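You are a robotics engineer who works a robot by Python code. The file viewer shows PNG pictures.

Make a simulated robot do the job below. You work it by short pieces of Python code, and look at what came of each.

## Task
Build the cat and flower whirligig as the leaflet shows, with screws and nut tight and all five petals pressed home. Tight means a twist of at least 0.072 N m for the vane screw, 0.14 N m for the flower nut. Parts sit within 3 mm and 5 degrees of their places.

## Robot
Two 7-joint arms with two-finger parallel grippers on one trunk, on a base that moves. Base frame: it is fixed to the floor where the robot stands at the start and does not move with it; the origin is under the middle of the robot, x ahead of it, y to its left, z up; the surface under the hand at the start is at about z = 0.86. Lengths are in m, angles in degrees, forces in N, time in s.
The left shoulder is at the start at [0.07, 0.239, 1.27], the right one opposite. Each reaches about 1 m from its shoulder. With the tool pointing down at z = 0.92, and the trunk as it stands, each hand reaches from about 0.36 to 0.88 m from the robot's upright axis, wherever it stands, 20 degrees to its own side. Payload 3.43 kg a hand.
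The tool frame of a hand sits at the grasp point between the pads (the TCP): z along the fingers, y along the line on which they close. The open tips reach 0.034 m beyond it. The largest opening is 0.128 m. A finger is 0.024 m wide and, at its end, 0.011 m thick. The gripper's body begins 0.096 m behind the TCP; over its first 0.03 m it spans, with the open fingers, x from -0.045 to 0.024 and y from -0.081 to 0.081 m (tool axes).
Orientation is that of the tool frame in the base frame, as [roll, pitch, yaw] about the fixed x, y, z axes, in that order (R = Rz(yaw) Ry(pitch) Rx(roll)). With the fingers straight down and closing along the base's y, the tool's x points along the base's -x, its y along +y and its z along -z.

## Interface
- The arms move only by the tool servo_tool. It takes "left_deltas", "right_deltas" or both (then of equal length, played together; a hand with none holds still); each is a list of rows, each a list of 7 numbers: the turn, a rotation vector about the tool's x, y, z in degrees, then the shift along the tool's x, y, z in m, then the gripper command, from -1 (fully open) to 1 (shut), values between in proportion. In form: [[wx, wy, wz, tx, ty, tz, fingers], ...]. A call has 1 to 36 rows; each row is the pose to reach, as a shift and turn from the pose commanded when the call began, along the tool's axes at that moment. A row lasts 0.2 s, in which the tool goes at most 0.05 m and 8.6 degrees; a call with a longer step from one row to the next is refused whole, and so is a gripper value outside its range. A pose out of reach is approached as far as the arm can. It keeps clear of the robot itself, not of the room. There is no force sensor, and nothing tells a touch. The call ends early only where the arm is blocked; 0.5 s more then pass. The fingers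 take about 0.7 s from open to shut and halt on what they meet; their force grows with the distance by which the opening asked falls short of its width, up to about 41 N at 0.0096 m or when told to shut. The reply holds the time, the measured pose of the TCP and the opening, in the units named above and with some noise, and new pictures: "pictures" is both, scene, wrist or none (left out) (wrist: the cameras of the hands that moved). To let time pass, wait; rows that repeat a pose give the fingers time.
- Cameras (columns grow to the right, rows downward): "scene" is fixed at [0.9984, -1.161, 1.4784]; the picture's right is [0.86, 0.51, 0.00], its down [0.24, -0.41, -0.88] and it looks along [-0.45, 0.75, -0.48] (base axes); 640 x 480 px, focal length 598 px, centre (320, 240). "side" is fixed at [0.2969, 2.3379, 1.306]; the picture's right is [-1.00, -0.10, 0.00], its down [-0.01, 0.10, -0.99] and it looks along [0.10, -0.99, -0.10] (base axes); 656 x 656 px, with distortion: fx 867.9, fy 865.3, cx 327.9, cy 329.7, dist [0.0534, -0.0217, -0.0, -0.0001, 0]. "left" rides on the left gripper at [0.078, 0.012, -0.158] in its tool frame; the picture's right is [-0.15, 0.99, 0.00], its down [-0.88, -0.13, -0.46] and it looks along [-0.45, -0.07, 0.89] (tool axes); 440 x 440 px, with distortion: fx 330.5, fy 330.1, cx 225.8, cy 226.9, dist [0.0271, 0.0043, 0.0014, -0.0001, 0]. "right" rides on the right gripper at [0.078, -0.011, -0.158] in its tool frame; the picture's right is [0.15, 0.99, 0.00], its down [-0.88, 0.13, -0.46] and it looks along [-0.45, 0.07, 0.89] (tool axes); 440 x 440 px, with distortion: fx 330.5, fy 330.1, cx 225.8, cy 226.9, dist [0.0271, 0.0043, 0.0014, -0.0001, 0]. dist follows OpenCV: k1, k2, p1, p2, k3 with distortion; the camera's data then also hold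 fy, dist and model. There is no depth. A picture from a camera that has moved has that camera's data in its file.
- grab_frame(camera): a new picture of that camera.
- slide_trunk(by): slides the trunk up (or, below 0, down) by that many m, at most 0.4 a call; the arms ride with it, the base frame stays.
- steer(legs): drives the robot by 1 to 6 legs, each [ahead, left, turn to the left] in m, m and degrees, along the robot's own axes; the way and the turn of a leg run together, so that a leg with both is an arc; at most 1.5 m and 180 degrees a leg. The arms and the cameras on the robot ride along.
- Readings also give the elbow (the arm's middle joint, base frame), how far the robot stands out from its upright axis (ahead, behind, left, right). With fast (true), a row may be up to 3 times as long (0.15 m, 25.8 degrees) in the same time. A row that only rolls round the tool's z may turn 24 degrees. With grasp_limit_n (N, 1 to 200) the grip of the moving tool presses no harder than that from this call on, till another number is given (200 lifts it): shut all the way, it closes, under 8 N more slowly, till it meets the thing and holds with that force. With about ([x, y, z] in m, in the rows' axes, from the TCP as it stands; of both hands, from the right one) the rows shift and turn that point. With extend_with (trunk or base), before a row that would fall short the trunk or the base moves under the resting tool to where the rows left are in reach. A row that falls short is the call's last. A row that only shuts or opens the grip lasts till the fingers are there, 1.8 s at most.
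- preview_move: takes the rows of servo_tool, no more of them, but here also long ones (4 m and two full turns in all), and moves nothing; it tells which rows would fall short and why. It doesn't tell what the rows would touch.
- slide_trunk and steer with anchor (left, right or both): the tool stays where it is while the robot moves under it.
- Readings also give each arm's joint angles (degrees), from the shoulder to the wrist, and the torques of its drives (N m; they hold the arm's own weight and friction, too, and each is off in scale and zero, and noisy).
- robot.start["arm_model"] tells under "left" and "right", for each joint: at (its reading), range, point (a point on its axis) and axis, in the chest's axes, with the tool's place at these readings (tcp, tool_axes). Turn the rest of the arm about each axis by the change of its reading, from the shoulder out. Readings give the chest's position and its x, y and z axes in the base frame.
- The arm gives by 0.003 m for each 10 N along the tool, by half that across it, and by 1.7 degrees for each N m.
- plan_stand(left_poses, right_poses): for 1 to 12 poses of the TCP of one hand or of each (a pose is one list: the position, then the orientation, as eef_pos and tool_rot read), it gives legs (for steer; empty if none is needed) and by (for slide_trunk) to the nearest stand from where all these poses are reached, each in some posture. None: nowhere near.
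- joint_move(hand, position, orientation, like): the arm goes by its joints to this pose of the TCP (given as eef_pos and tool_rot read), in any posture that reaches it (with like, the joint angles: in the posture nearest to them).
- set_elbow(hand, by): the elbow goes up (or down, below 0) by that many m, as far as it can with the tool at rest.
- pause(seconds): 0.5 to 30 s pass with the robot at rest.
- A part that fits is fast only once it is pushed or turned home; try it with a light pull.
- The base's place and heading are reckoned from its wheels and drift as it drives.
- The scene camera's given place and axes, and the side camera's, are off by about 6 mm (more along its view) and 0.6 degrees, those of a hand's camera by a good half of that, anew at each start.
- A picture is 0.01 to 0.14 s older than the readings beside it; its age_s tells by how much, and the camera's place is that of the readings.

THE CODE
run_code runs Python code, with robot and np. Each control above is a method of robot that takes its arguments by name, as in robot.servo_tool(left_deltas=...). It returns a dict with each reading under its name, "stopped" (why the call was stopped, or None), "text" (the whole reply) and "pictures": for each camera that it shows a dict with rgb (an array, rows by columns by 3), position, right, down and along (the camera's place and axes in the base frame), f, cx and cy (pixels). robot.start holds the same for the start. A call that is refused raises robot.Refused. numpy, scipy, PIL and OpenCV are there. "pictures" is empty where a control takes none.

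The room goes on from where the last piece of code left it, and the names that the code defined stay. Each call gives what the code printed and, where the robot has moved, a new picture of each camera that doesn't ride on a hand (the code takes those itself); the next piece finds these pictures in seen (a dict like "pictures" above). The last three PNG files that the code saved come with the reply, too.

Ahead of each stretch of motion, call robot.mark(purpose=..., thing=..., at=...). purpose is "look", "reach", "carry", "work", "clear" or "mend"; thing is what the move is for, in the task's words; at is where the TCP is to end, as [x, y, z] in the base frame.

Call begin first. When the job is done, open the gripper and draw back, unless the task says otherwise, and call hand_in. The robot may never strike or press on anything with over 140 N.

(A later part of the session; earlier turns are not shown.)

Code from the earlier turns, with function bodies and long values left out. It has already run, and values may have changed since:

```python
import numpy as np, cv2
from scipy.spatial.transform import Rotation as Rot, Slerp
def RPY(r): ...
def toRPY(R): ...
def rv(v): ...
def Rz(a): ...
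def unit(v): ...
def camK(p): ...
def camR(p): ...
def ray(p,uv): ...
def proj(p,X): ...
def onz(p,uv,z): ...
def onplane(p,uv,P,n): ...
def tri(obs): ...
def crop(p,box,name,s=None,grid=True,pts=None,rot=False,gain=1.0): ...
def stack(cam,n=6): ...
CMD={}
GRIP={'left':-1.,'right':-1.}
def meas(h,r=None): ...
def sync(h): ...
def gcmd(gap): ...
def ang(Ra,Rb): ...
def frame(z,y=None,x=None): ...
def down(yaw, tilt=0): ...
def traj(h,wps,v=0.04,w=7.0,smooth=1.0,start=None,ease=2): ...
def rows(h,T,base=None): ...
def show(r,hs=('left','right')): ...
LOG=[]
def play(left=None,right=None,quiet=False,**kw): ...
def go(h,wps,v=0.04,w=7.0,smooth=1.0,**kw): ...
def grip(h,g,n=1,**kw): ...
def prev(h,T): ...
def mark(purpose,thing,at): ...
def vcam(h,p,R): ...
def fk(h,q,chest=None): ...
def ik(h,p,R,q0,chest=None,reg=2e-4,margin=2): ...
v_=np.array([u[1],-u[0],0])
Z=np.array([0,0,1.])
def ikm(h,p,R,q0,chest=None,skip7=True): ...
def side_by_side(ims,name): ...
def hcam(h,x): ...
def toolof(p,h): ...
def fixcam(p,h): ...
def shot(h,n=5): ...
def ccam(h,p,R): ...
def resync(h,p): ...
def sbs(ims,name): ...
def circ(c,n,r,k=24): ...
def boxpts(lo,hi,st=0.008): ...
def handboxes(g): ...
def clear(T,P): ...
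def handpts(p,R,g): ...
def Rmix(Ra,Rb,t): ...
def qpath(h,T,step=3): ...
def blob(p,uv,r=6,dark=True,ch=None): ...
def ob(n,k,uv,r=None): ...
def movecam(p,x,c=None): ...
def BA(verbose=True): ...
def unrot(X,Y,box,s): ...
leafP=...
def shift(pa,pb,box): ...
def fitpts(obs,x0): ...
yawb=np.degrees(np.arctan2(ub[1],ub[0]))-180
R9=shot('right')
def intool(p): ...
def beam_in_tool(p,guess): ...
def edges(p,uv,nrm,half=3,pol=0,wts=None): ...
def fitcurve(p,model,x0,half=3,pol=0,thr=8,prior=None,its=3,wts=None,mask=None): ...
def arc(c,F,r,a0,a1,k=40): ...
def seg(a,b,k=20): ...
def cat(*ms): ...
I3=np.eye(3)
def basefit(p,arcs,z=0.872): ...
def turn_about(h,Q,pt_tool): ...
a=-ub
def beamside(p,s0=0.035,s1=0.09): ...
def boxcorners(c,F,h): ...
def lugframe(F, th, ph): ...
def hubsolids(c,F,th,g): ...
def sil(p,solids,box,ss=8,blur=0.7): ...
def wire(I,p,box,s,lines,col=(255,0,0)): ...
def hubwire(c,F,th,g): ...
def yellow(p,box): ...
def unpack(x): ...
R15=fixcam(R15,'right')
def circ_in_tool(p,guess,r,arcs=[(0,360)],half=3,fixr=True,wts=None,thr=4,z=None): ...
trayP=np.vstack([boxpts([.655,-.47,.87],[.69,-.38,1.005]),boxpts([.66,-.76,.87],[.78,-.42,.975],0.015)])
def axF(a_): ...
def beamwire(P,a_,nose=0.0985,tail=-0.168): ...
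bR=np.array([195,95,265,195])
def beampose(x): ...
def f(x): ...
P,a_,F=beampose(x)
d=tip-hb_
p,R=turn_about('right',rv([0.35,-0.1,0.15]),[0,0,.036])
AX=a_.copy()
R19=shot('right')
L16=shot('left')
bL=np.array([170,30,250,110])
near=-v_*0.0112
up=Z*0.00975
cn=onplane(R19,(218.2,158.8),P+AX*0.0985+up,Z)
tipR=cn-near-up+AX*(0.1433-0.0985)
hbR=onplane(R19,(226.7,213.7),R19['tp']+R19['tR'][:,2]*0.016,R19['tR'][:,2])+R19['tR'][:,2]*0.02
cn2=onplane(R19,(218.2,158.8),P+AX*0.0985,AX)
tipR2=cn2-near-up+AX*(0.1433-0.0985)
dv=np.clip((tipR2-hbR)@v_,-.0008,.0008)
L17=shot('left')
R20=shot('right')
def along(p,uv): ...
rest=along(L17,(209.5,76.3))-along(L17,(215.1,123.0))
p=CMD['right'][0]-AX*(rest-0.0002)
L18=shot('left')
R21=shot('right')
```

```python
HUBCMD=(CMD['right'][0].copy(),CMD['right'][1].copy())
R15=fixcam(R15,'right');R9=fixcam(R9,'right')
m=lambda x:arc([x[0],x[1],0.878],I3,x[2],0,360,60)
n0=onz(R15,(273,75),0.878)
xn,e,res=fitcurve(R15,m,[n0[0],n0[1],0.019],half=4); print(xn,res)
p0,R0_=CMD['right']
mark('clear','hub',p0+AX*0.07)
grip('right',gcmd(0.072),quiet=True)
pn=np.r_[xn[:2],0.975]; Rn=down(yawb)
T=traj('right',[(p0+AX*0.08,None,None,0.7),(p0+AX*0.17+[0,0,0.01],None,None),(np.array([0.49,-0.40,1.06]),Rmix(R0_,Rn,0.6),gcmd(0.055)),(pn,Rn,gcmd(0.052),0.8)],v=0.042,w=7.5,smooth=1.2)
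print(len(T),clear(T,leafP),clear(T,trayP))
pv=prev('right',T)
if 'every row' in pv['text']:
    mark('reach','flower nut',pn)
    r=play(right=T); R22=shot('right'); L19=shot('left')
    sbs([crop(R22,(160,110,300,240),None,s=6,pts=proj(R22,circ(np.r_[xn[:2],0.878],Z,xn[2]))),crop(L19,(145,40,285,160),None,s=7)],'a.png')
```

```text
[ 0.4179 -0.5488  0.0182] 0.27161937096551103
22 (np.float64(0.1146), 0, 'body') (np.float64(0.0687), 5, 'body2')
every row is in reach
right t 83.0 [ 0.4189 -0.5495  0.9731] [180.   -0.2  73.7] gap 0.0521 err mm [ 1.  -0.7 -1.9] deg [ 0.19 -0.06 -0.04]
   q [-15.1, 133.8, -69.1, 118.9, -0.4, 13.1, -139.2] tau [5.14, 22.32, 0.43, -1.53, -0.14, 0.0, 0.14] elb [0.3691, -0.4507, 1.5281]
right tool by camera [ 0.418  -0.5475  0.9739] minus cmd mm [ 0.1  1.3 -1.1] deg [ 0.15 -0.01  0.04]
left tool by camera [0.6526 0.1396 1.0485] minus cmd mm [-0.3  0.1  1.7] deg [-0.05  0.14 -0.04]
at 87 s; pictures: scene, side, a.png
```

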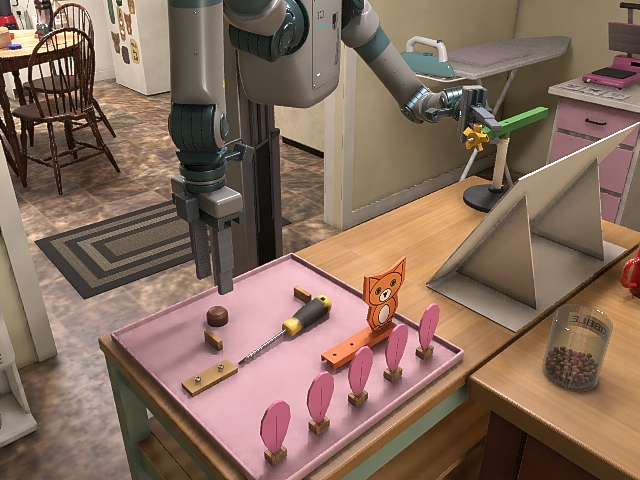

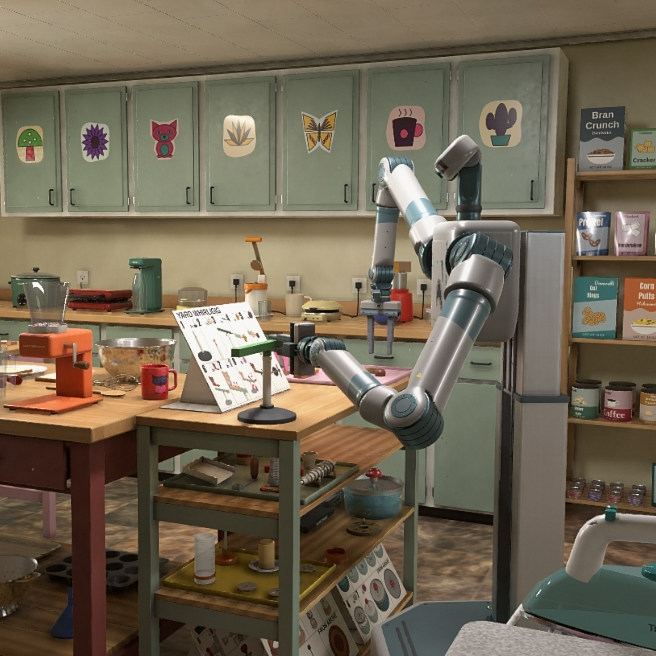

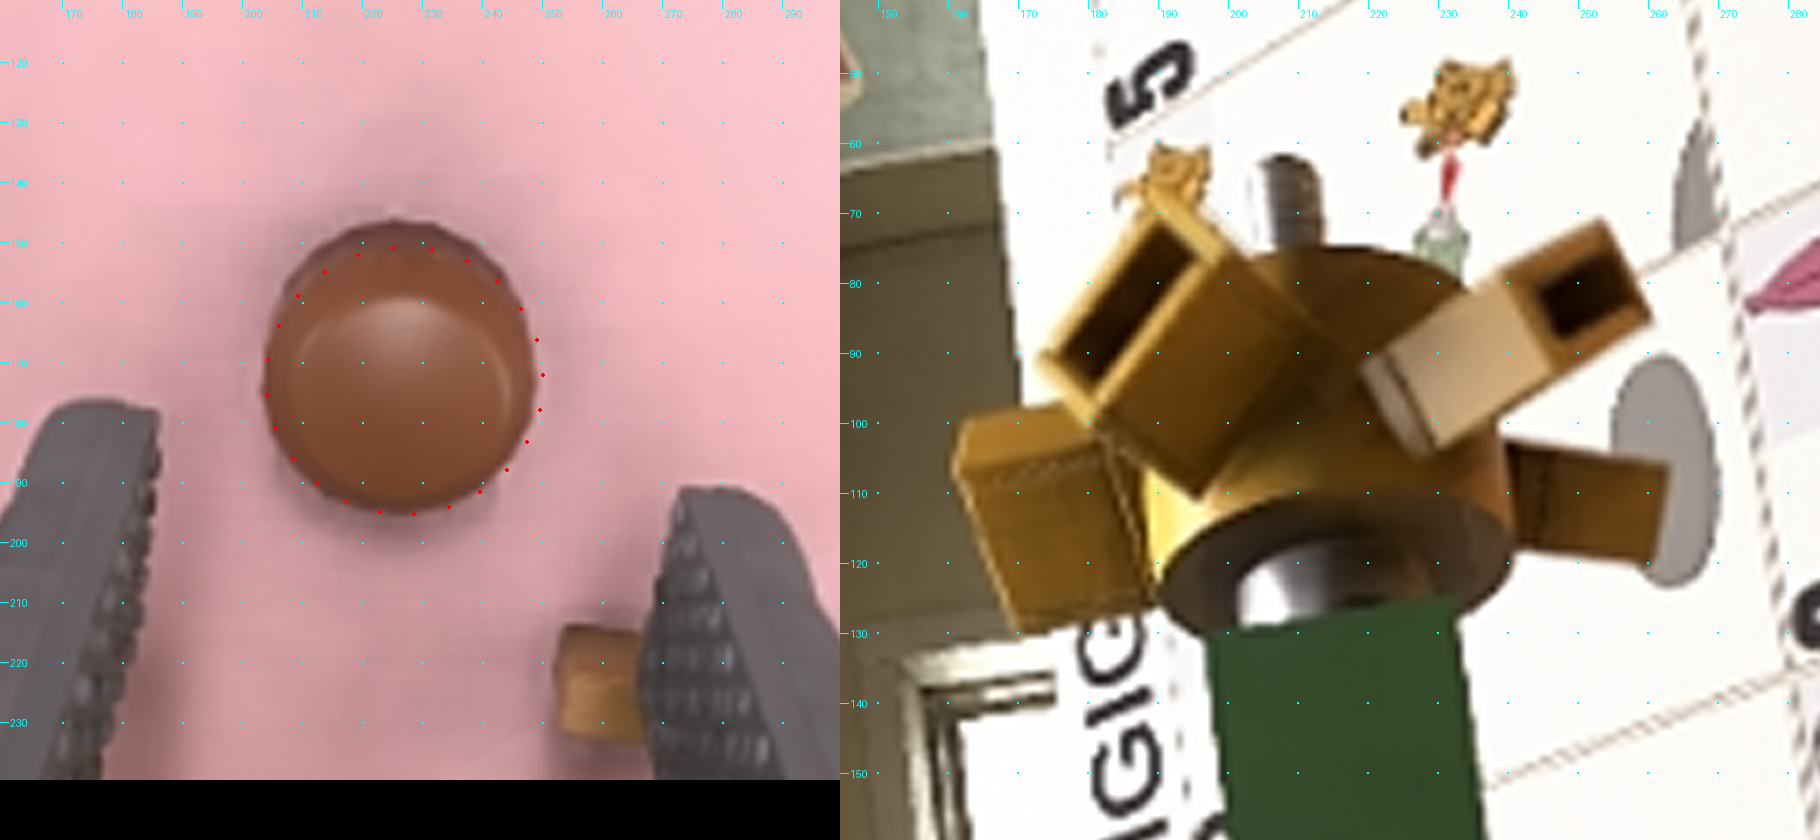

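```python
L20=shot('left'); print('hub motion',np.abs(L20['rgb']-L19['rgb'])[60:130,160:265].mean())
m=lambda x:arc([x[0],x[1],0.878],I3,x[2],170,340,60)
xn2,e,res=fitcurve(R22,m,xn,half=3,prior=lambda x:[(x[2]-0.018)*3000]); print(xn2,res)
dn=np.r_[xn2[:2]-R22['tp'][:2],0]
pn=CMD['right'][0]+dn; pn[2]=0.9032
mark('reach','flower nut',pn)
r=go('right',[(pn,None,gcmd(0.046))],v=0.02,smooth=0.6)
R23=shot('right')
def nutfit(p,z=0.024):
    t=intool(p); m=lambda x:arc([x[0],x[1],z],I3,x[2],110,250,60)
    return fitcurve(t,m,[0,0,0.018],half=4,prior=lambda x:[(x[2]-0.018)*5000])
xt,e,res=nutfit(R23); print(xt,res)
crop(R23,(170,150,290,260),'a.png',s=8,pts=e)
```

```text
left tool by camera [0.6526 0.1396 1.0485] minus cmd mm [-0.3  0.1  1.7] deg [-0.05  0.14 -0.04]
hub motion 4.3276644
[ 0.4171 -0.5488  0.018 ] 0.09981763817931344
right t 88.7 [ 0.4196 -0.5491  0.9023] [-179.9    0.    73.7] gap 0.0481 err mm [ 2.6  1.  -0.9] deg [ 0.03  0.1  -0.04]
   q [-20.8, 124.9, -64.7, 116.1, -2.4, 6.3, -137.2] tau [5.56, 22.99, 0.64, -1.27, -0.18, 0.06, 0.09] elb [0.3856, -0.4826, 1.4704]
right tool by camera [ 0.4176 -0.5486  0.9031] minus cmd mm [ 0.6  1.6 -0.1] deg [0.07 0.06 0.01]
[-0.0001 -0.0005  0.0181] 0.20068299848363325
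at 89 s; pictures: scene, side, a.png
```

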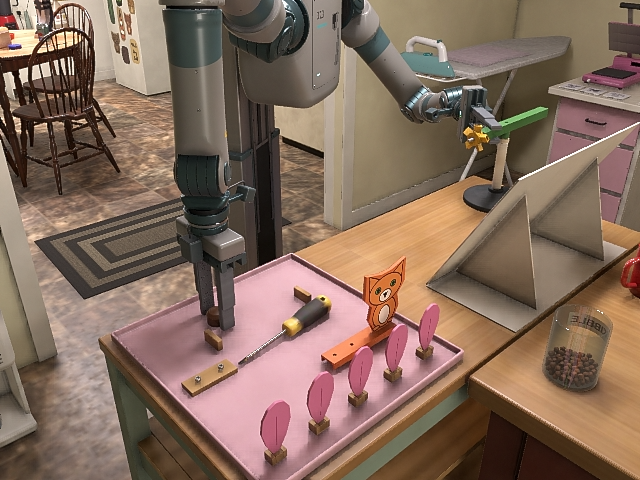

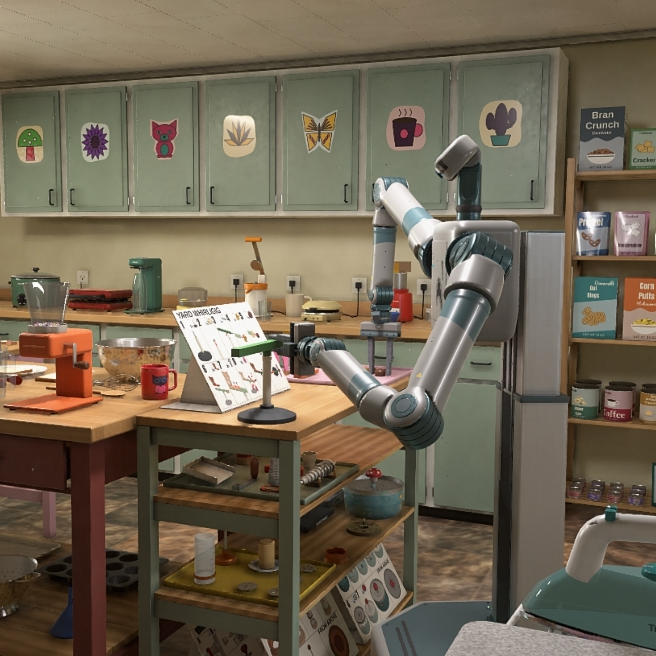

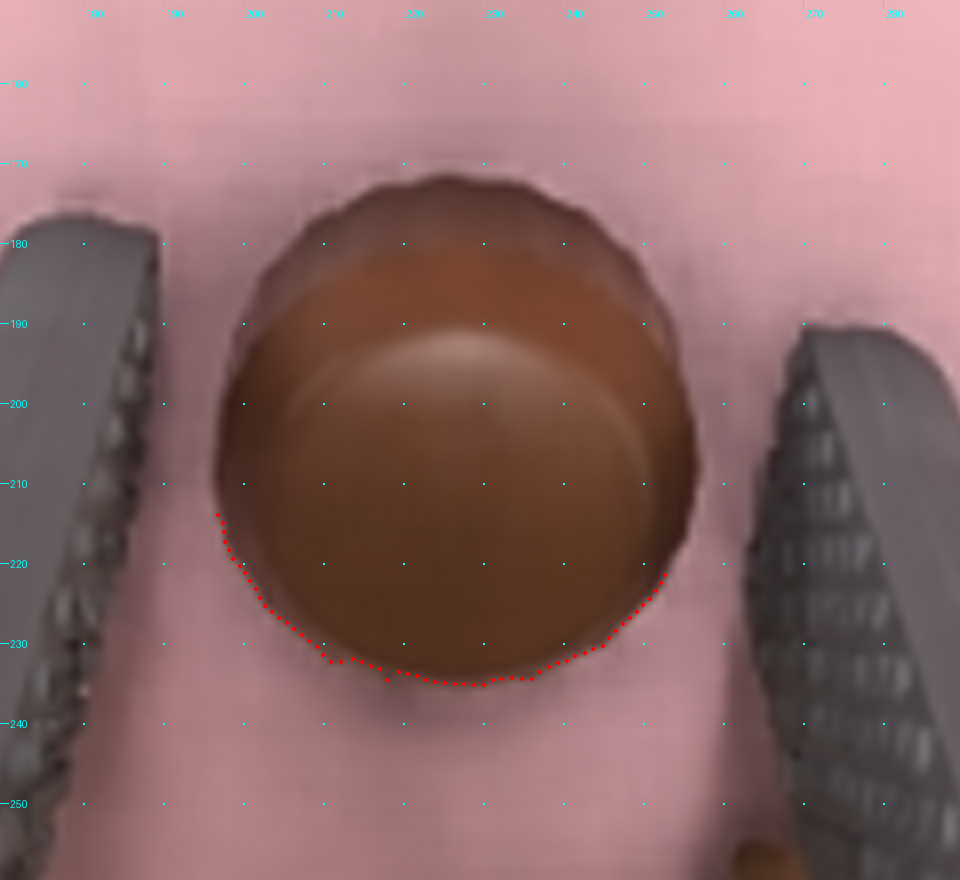

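```python
r=grip('right',1,grasp_limit_n=12)
R24=shot('right')
def nutfit2(p,z=0.0375):
    t=intool(p); m=lambda x:arc([x[0],x[1],z],I3,x[2],-60,60,60)
    return fitcurve(t,m,[0,0,0.018],half=3,prior=lambda x:[(x[2]-0.018)*5000])
print(nutfit(R24)[0],nutfit2(R24)[0])
p0,R0_=CMD['right']
Rn0=HUBCMD[1]@Rz(-5)
pre=HUBCMD[0]+AX*(0.1433-0.107+0.015+0.0015)
T=traj('right',[(p0+[0,0,0.07],None,None,0.6),(np.array([0.49,-0.40,1.06]),Rmix(R0_,Rn0,0.45),None),(pre+a*0.10+[0,0,0.005],Rn0,None),(pre,Rn0,None,0.7)],v=0.04,w=7,smooth=1.3)
print(len(T),clear(T,leafP),clear(T,trayP))
pv=prev('right',T)
if 'every row' in pv['text'] and r['right_finger_gap']>0.03:
    mark('carry','flower nut',pre)
    r=play(right=T); R25=shot('right'); L21=shot('left')
    crop(R25,(160,110,300,260),'a.png',s=7)
    crop(L21,(140,0,290,150),'b.png',s=7)
```

```text
right t 90.5 [ 0.4191 -0.5488  0.902 ] [-179.9   -0.2   73.8] gap 0.0348 err mm [ 2.1  1.3 -1.2] deg [0.22 0.04 0.06]
   q [-20.6, 124.8, -64.8, 115.9, -2.6, 6.6, -137.2] tau [6.97, 21.86, 0.24, -1.13, -0.3, 0.07, 0.09] elb [0.3824, -0.4869, 1.4718]
right tool by camera [ 0.4175 -0.5485  0.9033] minus cmd mm [0.5 1.6 0.1] deg [0.33 0.19 0.01]
[-0.0006  0.      0.018 ] [-0.0001 -0.0001  0.018 ]
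25 (np.float64(0.1173), 24, 'body') (np.float64(0.0694), 19, 'body2')
every row is in reach
right t 96.2 [ 0.6208 -0.004   1.0473] [ 88.8 -67.  164.9] gap 0.0348 err mm [1.4 0.6 0.3] deg [ 0.1  -0.03 -0.09]
   q [21.7, 69.9, -51.5, 128.4, 9.3, 14.1, -155.7] tau [11.67, 14.85, 7.41, 5.03, -0.11, 0.77, 0.18] elb [0.3796, -0.5119, 1.1188]
right tool by camera [ 0.6223 -0.004   1.0472] minus cmd mm [2.9 0.6 0.2] deg [-0.01 -0.14 -0.02]
left tool by camera [0.6526 0.1396 1.0485] minus cmd mm [-0.4  0.1  1.8] deg [-0.08  0.14 -0.1 ]
at 97 s; pictures: scene, side, a.png, b.png
```

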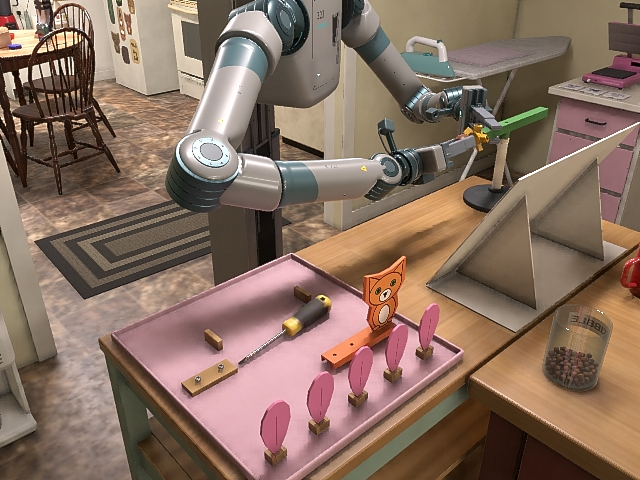

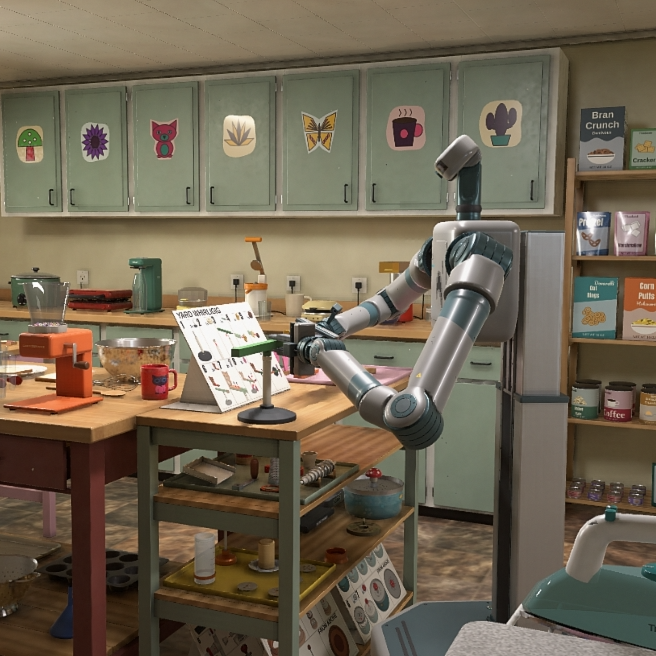

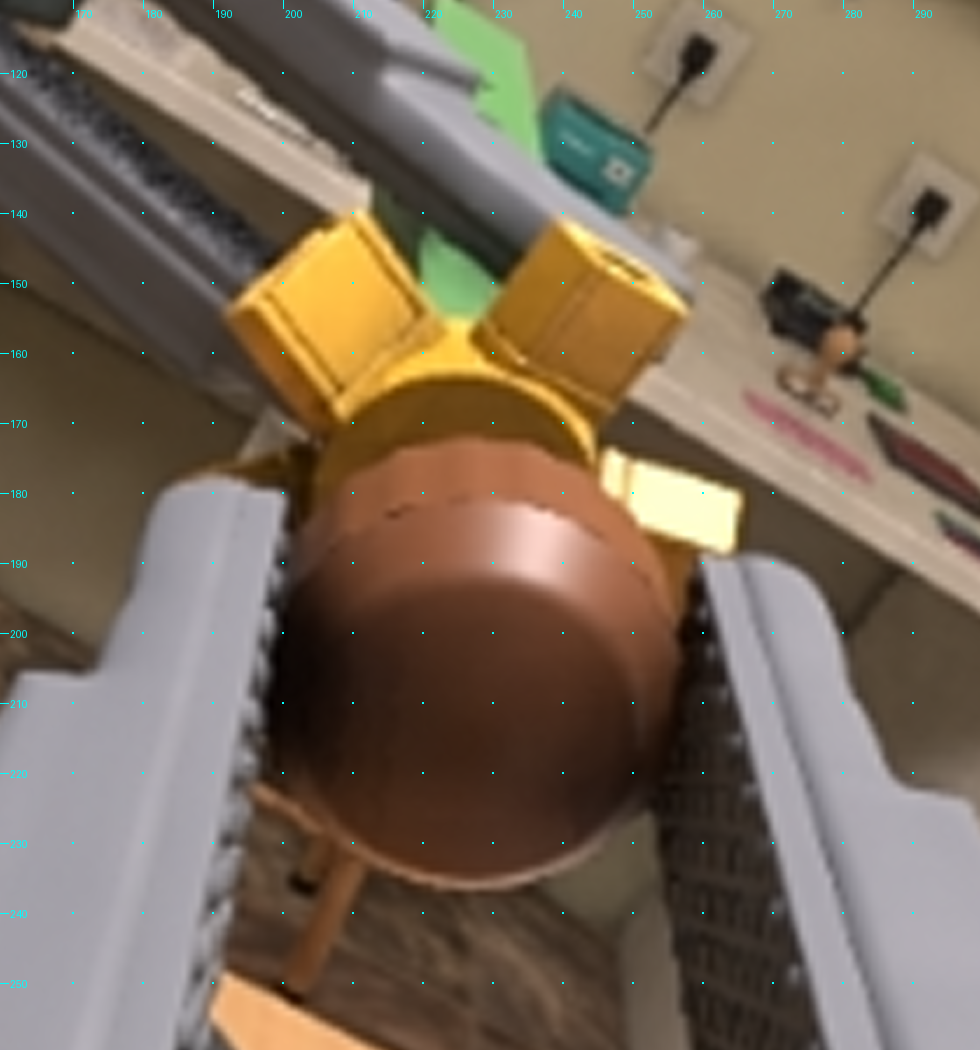

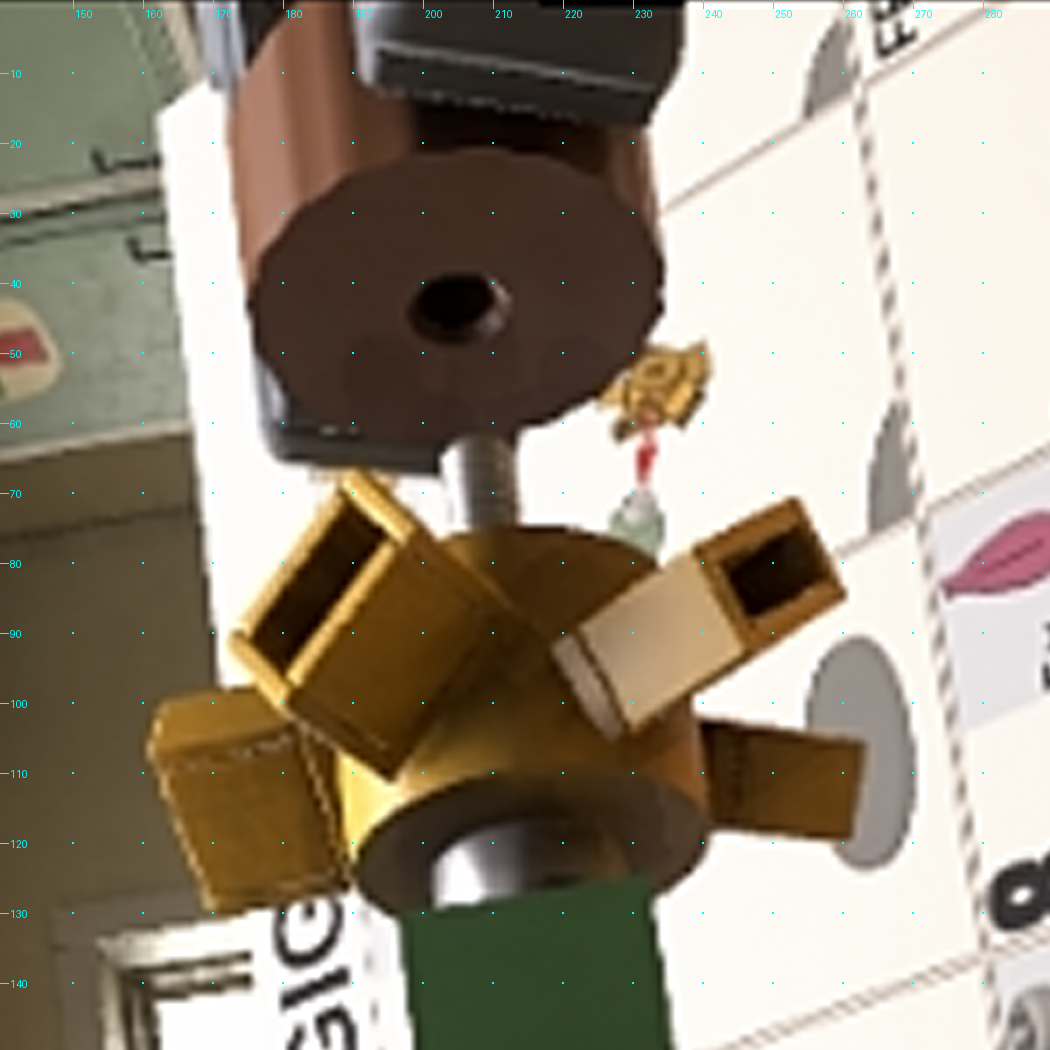

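```python
t=intool(R25)
zh=0.0375+(along(L21,(205.1,43.4))-0.127); print('nut back at',along(L21,(205.1,43.4)),zh)
m=lambda x:arc([x[0],x[1],zh],I3,x[2],-75,75,50)
xh,e,res=fitcurve(t,m,[0,0,0.0148],half=3,prior=lambda x:[(x[2]-0.0148)*3000]); print(xh,res)
print(nutfit(R25)[0],nutfit2(R25)[0])
print(circ_in_tool(R21,[0,0,0.016],0.0148,z=0.016)[0])
crop(R25,(190,150,265,215),'a.png',s=12,pts=e)
for g in LOG[-8:]: print(g['t'],g['right_joint torques'])
```

```text
nut back at 0.15641926843757714 0.06691926843757715
[-0.0002 -0.0017  0.0152] 0.14793077635792207
[-0.0008 -0.0017  0.018 ] [-0.     -0.0001  0.018 ]
[-0.0006 -0.0004  0.0148]
73.7 [11.31, 13.93, 8.33, 6.15, -0.12, 0.77, 0.11]
75.1 [11.2, 13.84, 8.47, 5.66, -0.18, 0.68, 0.1]
76.8 [13.35, 11.7, 7.65, 5.22, -0.26, 0.55, 0.2]
77.4 [12.4, 12.75, 8.71, 6.01, -0.08, 0.85, 0.1]
83.0 [5.14, 22.32, 0.43, -1.53, -0.14, 0.0, 0.14]
88.7 [5.56, 22.99, 0.64, -1.27, -0.18, 0.06, 0.09]
90.5 [6.97, 21.86, 0.24, -1.13, -0.3, 0.07, 0.09]
96.2 [11.67, 14.85, 7.41, 5.03, -0.11, 0.77, 0.18]
at 97 s; pictures: a.png
```

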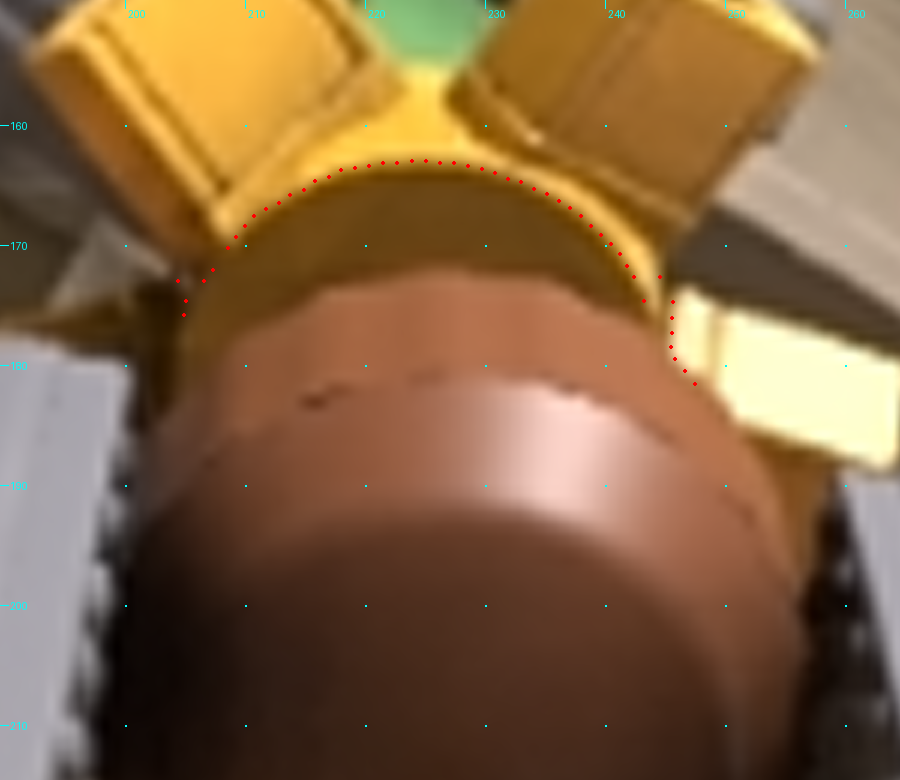

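```python
p=CMD['right'][0]-v_*0.0015
mark('carry','flower nut',p-AX*0.0165)
r=go('right',[(p-AX*0.009,None,None),(p-AX*0.0165,None,None,0.5)],v=0.006,smooth=0.4)
R26=shot('right'); L22=shot('left')
sbs([crop(R26,(180,140,280,250),None,s=8),crop(L22,(160,20,260,130),None,s=8)],'a.png')
```

```text
right t 98.5 [0.6246 0.013  1.0473] [ 88.8 -67.  164.9] gap 0.0348 err mm [2.  1.3 0.2] deg [ 0.1  -0.03 -0.09]
   q [22.3, 67.3, -51.3, 128.5, 3.2, 11.7, -150.2] tau [11.43, 13.96, 7.91, 5.71, -0.12, 0.75, 0.09] elb [0.3855, -0.5018, 1.1014]
right tool by camera [0.624  0.0114 1.0466] minus cmd mm [ 1.5 -0.4 -0.6] deg [-0.02 -0.08  0.09]
left tool by camera [0.6522 0.1402 1.0485] minus cmd mm [-0.7  0.8  1.8] deg [ 0.04  0.04 -0.1 ]
at 99 s; pictures: scene, side, a.png
```

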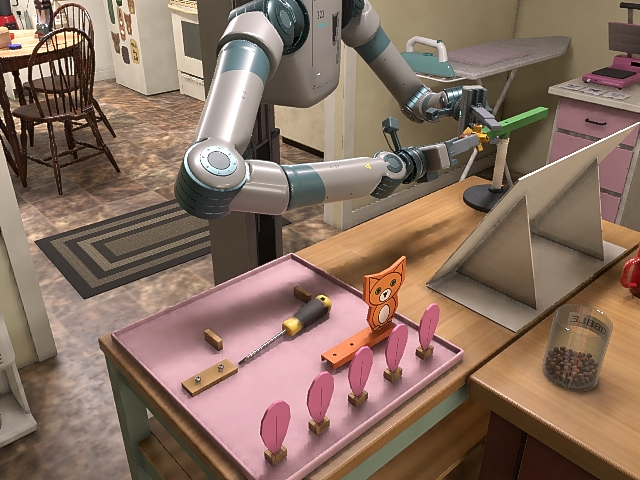

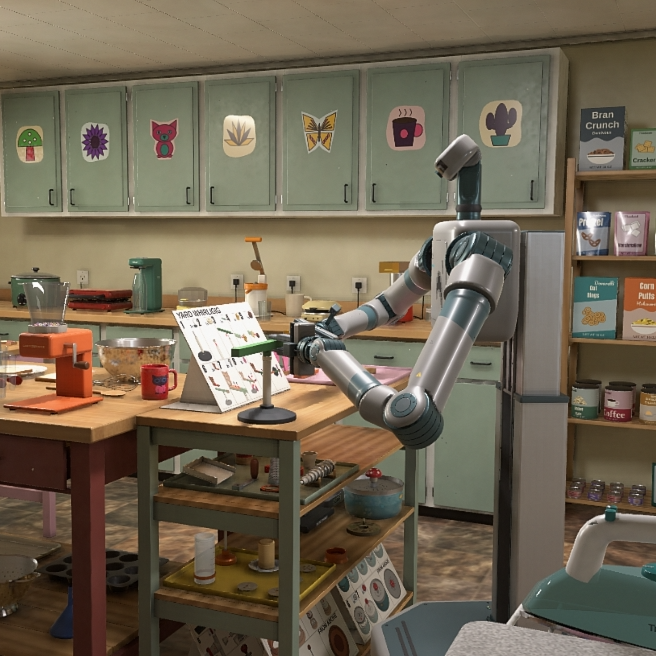

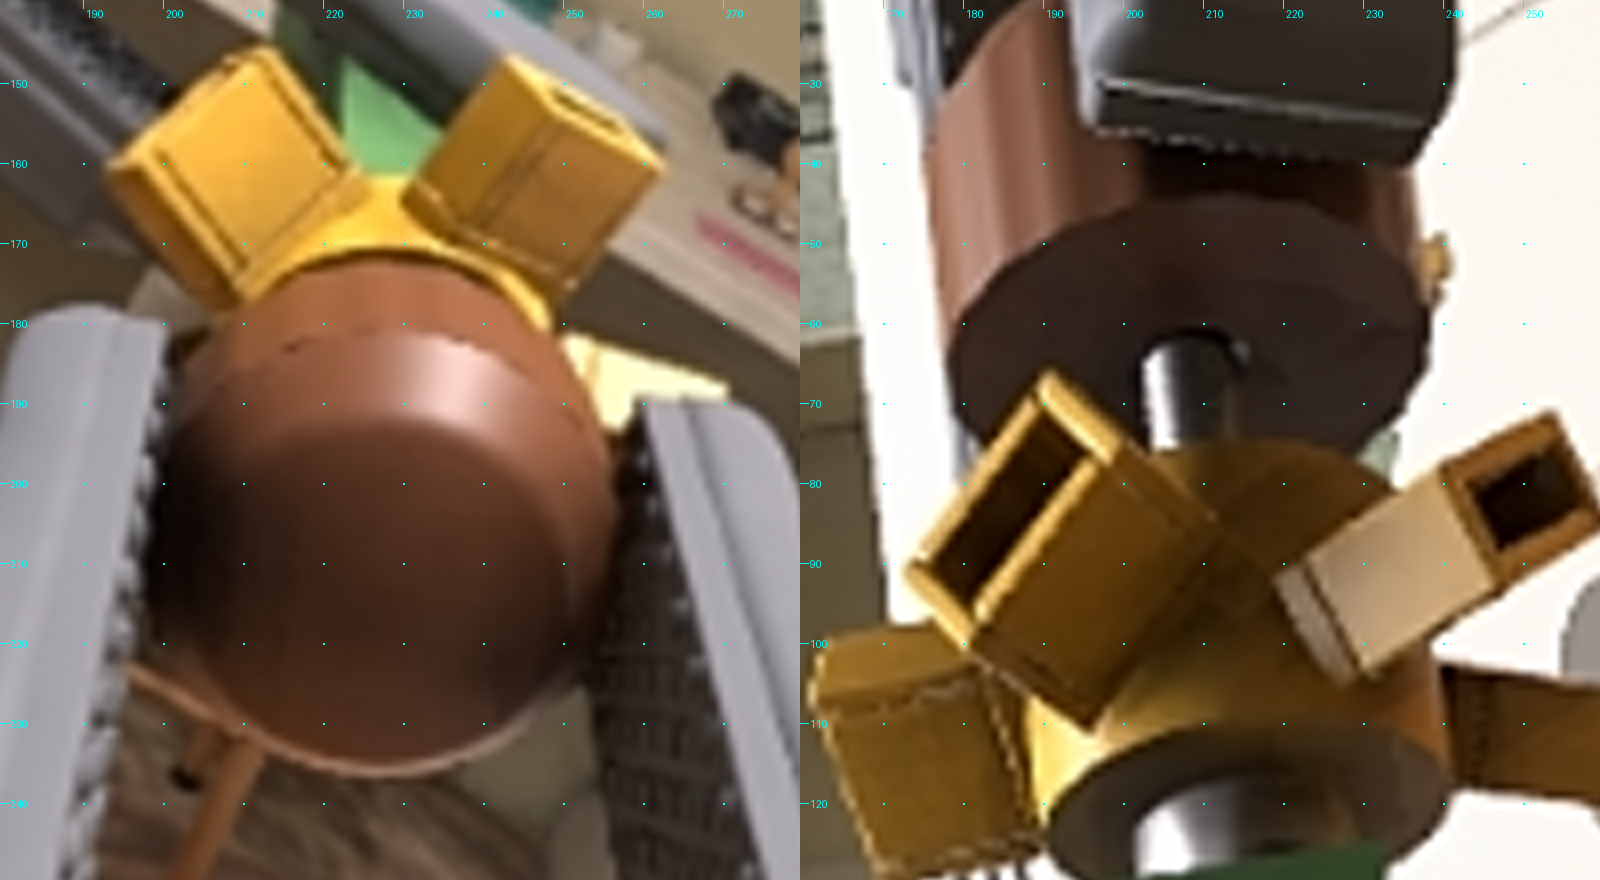

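```python
def rollT(h,deg,adv=0.0,g=None,step=22.,start=None,centre=(0,0)):
    p,R=start or CMD[h]; n=int(np.ceil(abs(deg)/step))+2
    w=np.ones(n); w[0]=w[-1]=0.3; w[1]=w[-2]=0.7
    s=np.cumsum(w)/w.sum(); c=np.r_[centre,0]
    return [(p+R[:,2]*adv*t+R@(c-Rz(deg*t)@c),R@Rz(deg*t),GRIP[h] if g is None else g) for t in s]
def nutpos(p,g):
    F=axF(AX); m=lambda x:arc(P+AX*x[0]+Z*x[1],F,0.0178,30,150,40)
    x,e,res=fitcurve(p,m,[g,0],half=3,thr=2); return x,e
print(nutpos(L22,0.1426)[0])
T=[(CMD['right'][0]-AX*0.001,CMD['right'][1],1)]
T+=rollT('right',300,0.0012,start=T[-1][:2])
pv=prev('right',T)
mark('work','flower nut',T[-1][0])
try:
    r=play(right=T)
except robot.Refused as ex: print('refused',ex)
R27=shot('right'); L23=shot('left')
sbs([crop(R27,(160,140,290,260),None,s=7),crop(L23,(160,20,260,130),None,s=8)],'a.png')
```

```text
[0.1429 0.0008]
right hand would fall short: row 11, 12, 13, 14 (row 11: joint 7 at its end (1 is at the shoulder); short by 0.0 m and 66.0 degrees; another posture of the arm reaches the last pose; with extend_with the robot looks for a place from which the rows are in reach)
right t 103.0 [0.6237 0.014  1.0477] [ 89.5  -6.8 163.9] gap 0.0348 err mm [0.5 0.2 0.5] deg [ 0.07 -0.23 -0.05]
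   q [74.7, 69.2, -115.0, 128.5, 67.3, 26.7, 88.9] tau [14.27, 4.77, 7.44, 4.9, -0.47, 1.23, 0.06] elb [0.464, -0.4945, 1.2096]
right tool by camera [0.6255 0.0149 1.0467] minus cmd mm [ 2.4  1.1 -0.5] deg [ 0.04 -0.37 -0.06]
left tool by camera [0.6522 0.1402 1.0486] minus cmd mm [-0.7  0.8  1.8] deg [-0.03  0.06 -0.1 ]
at 103 s; pictures: scene, side, a.png
```

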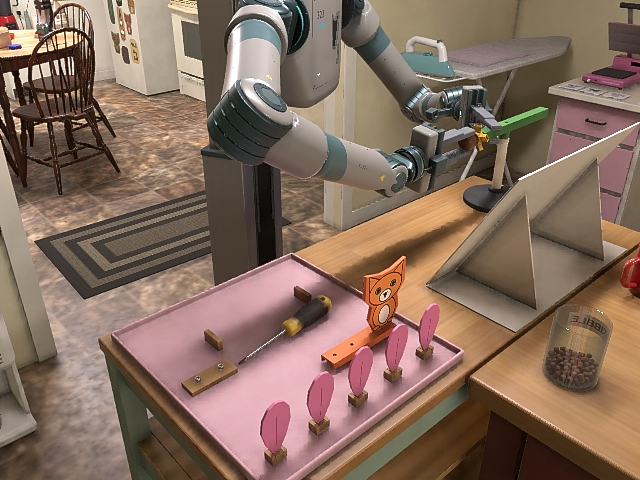

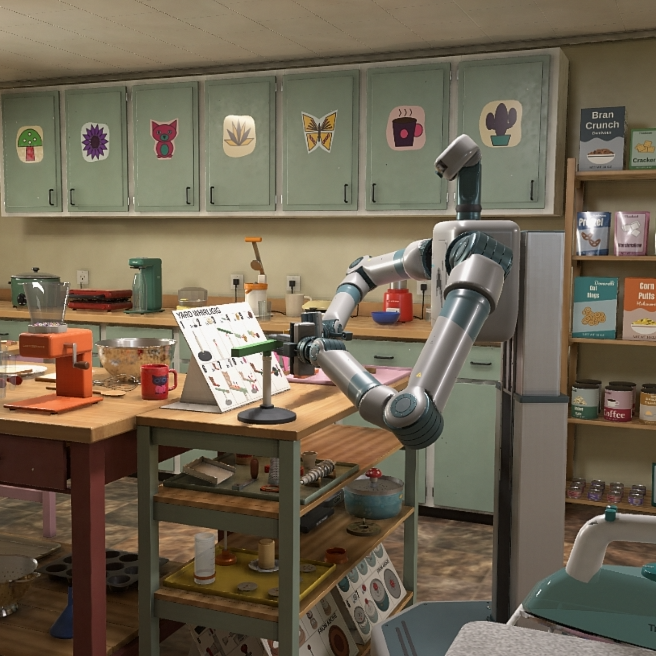

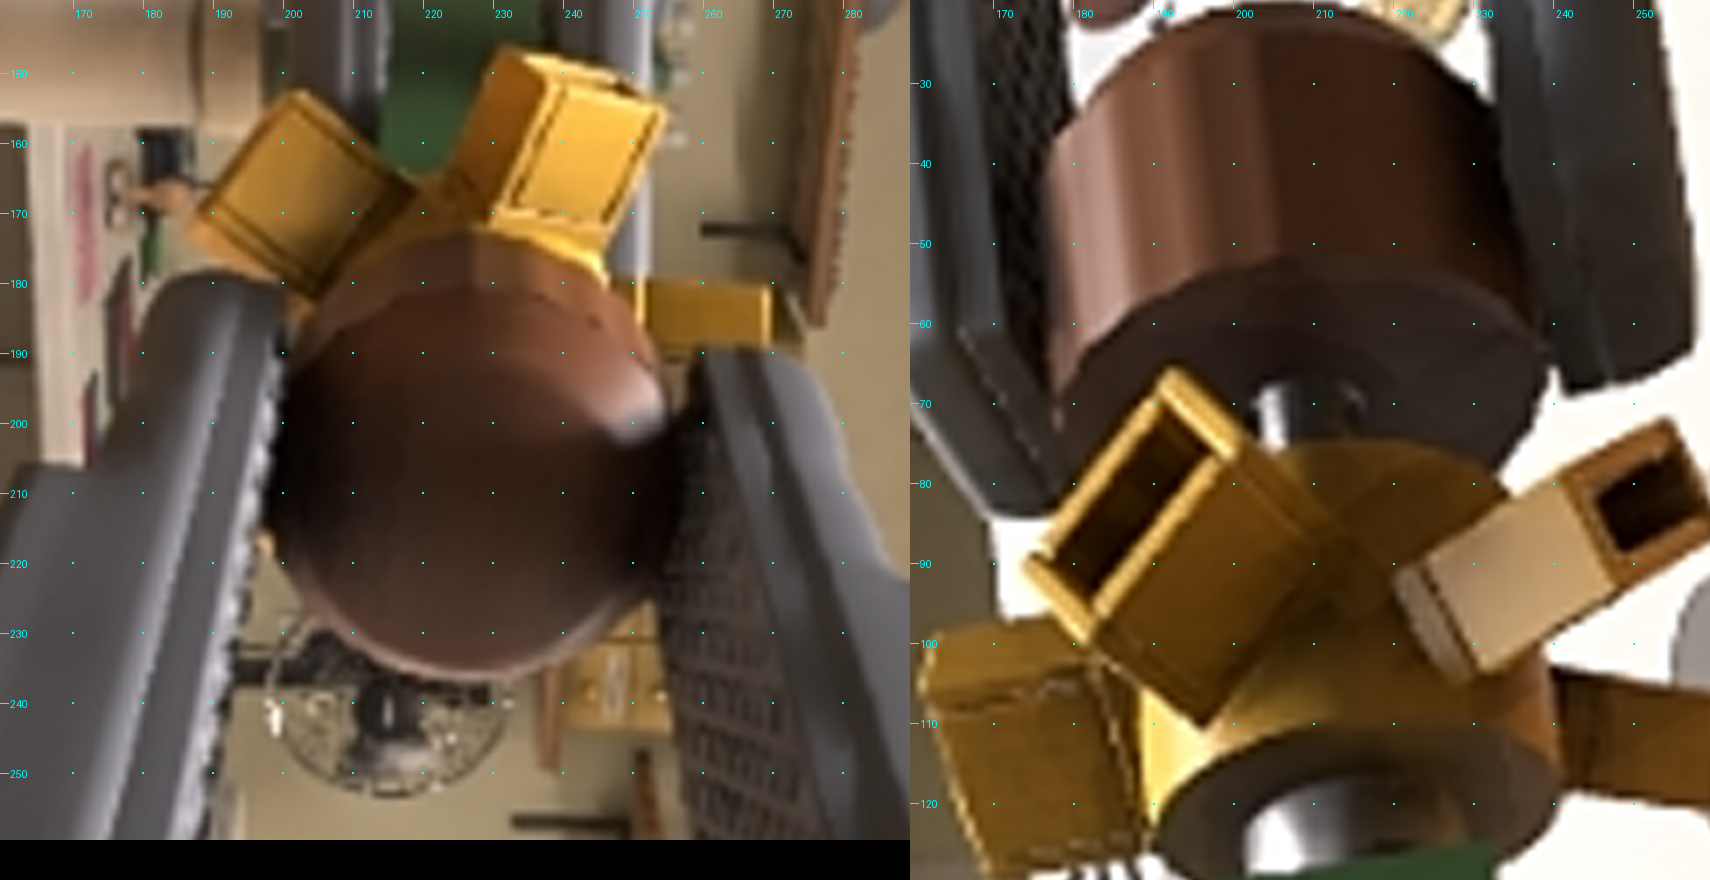

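```python
def rows(h,T,base=None):
    p,R=base or CMD[h]; out=[]; last=np.zeros(3)
    for p2,R2,g in T:
        w=Rot.from_matrix(R.T@R2).as_rotvec(degrees=True); n=np.linalg.norm(w)
        if n>1e-6:
            alt=w*(n-360)/n
            if np.linalg.norm(alt-last)<np.linalg.norm(w-last) and np.hypot(w[0],w[1])<1e-3*n: w=alt
        last=w; out.append([*map(float,w),*map(float,R.T@(p2-p)),float(g)])
    return out
print(nutpos(L23,0.1388)[0])
p=CMD['right'][0]-AX*0.002
mark('work','flower nut',p)
r=go('right',[(p,None,None)],v=0.002,smooth=0.3)
L24=shot('left'); x,e=nutpos(L24,0.1378); print(x)
crop(L24,(160,20,260,130),'a.png',s=8,pts=e)
```

```text
[0.1388 0.001 ]
right t 103.9 [0.6258 0.0181 1.0479] [ 89.5  -6.8 163.9] gap 0.0348 err mm [2.1 2.4 0.7] deg [ 0.07 -0.23 -0.05]
   q [74.5, 69.0, -114.7, 128.5, 67.9, 26.5, 88.5] tau [13.49, 3.83, 8.03, 5.06, -0.35, 1.03, 0.09] elb [0.4669, -0.4935, 1.2073]
left tool by camera [0.6523 0.1402 1.0485] minus cmd mm [-0.7  0.7  1.8] deg [-0.02  0.06 -0.09]
[0.1369 0.001 ]
at 104 s; pictures: scene, side, a.png
```

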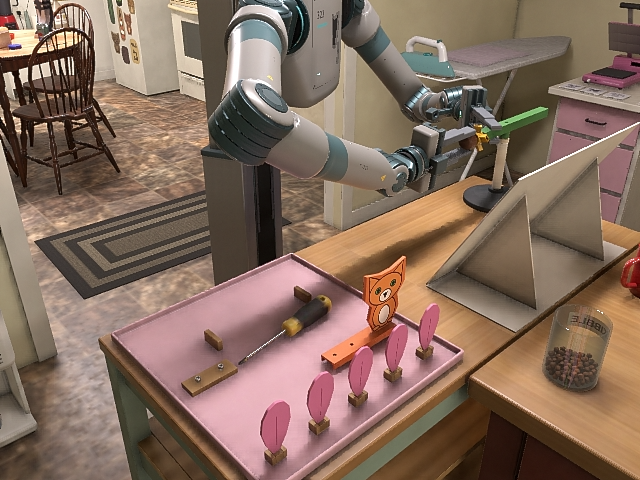

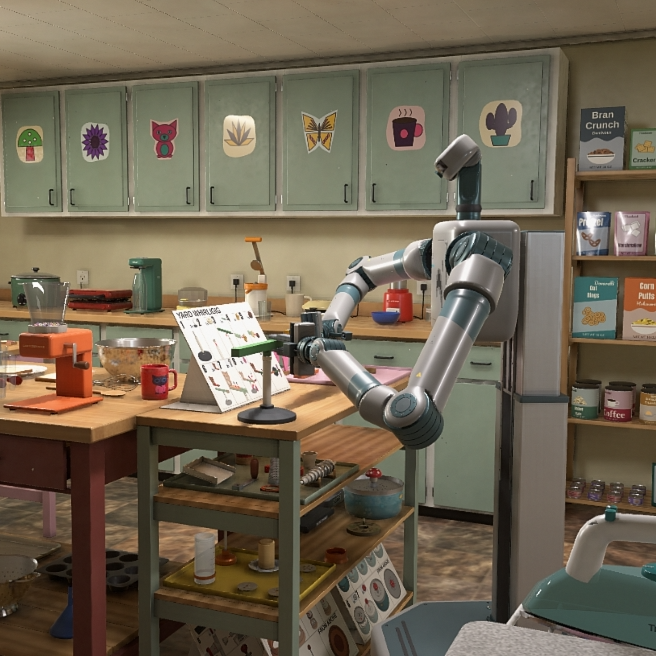

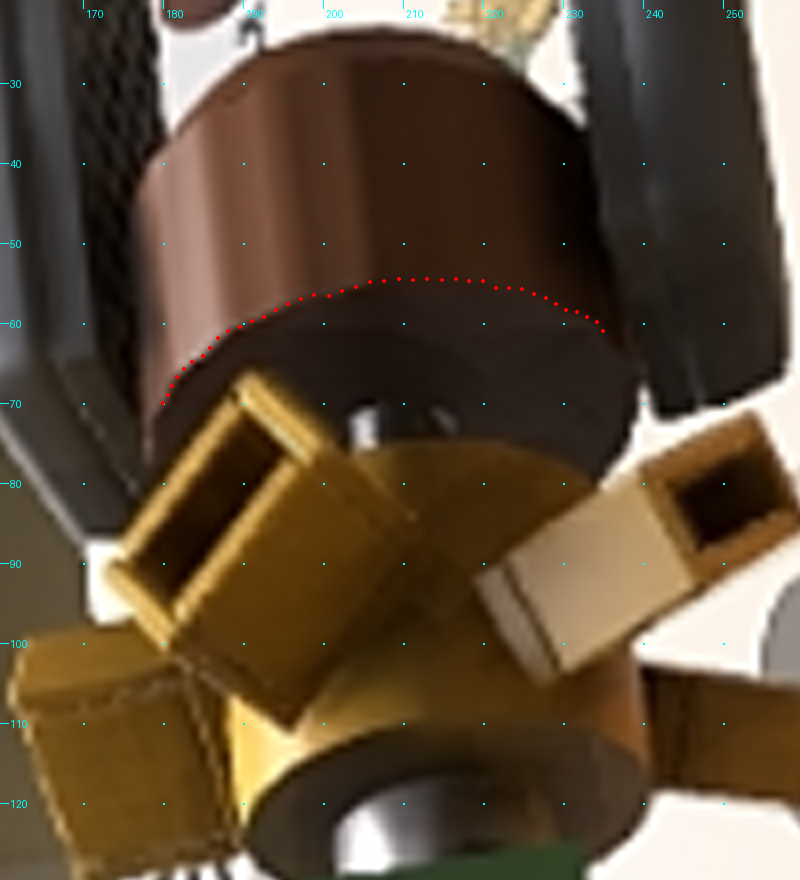

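```python
p=CMD['right'][0]-AX*0.006
mark('work','flower nut',p)
r=go('right',[(p,None,None)],v=0.002,smooth=0.3)
L25=shot('left'); R28=shot('right')
for g in (0.131,0.133,0.135):
    x,e=nutpos(L25,g); print(x)
print(nutfit2(R27)[0],nutfit2(R28)[0])
crop(L25,(160,20,260,130),'a.png',s=8)
```

```text
right t 105.6 [0.6272 0.0219 1.0471] [ 89.5  -6.8 163.8] gap 0.0348 err mm [ 1.8  0.4 -0.1] deg [ 0.07 -0.23 -0.15]
   q [74.0, 68.4, -114.0, 128.4, 69.2, 26.2, 87.3] tau [14.06, 1.91, 8.43, 6.25, -0.35, 1.09, 0.0] elb [0.4701, -0.4902, 1.2064]
left tool by camera [0.6522 0.1402 1.0485] minus cmd mm [-0.7  0.7  1.8] deg [-0.02  0.08 -0.11]
right tool by camera [0.627  0.0203 1.0471] minus cmd mm [ 1.6 -1.2 -0.1] deg [ 0.02 -0.34 -0.05]
[ 0.1323 -0.0002]
[0.1325 0.0002]
[ 0.1336 -0.0019]
[-0.0003 -0.0003  0.018 ] [-0.0002 -0.0002  0.018 ]
at 106 s; pictures: scene, side, a.png
```

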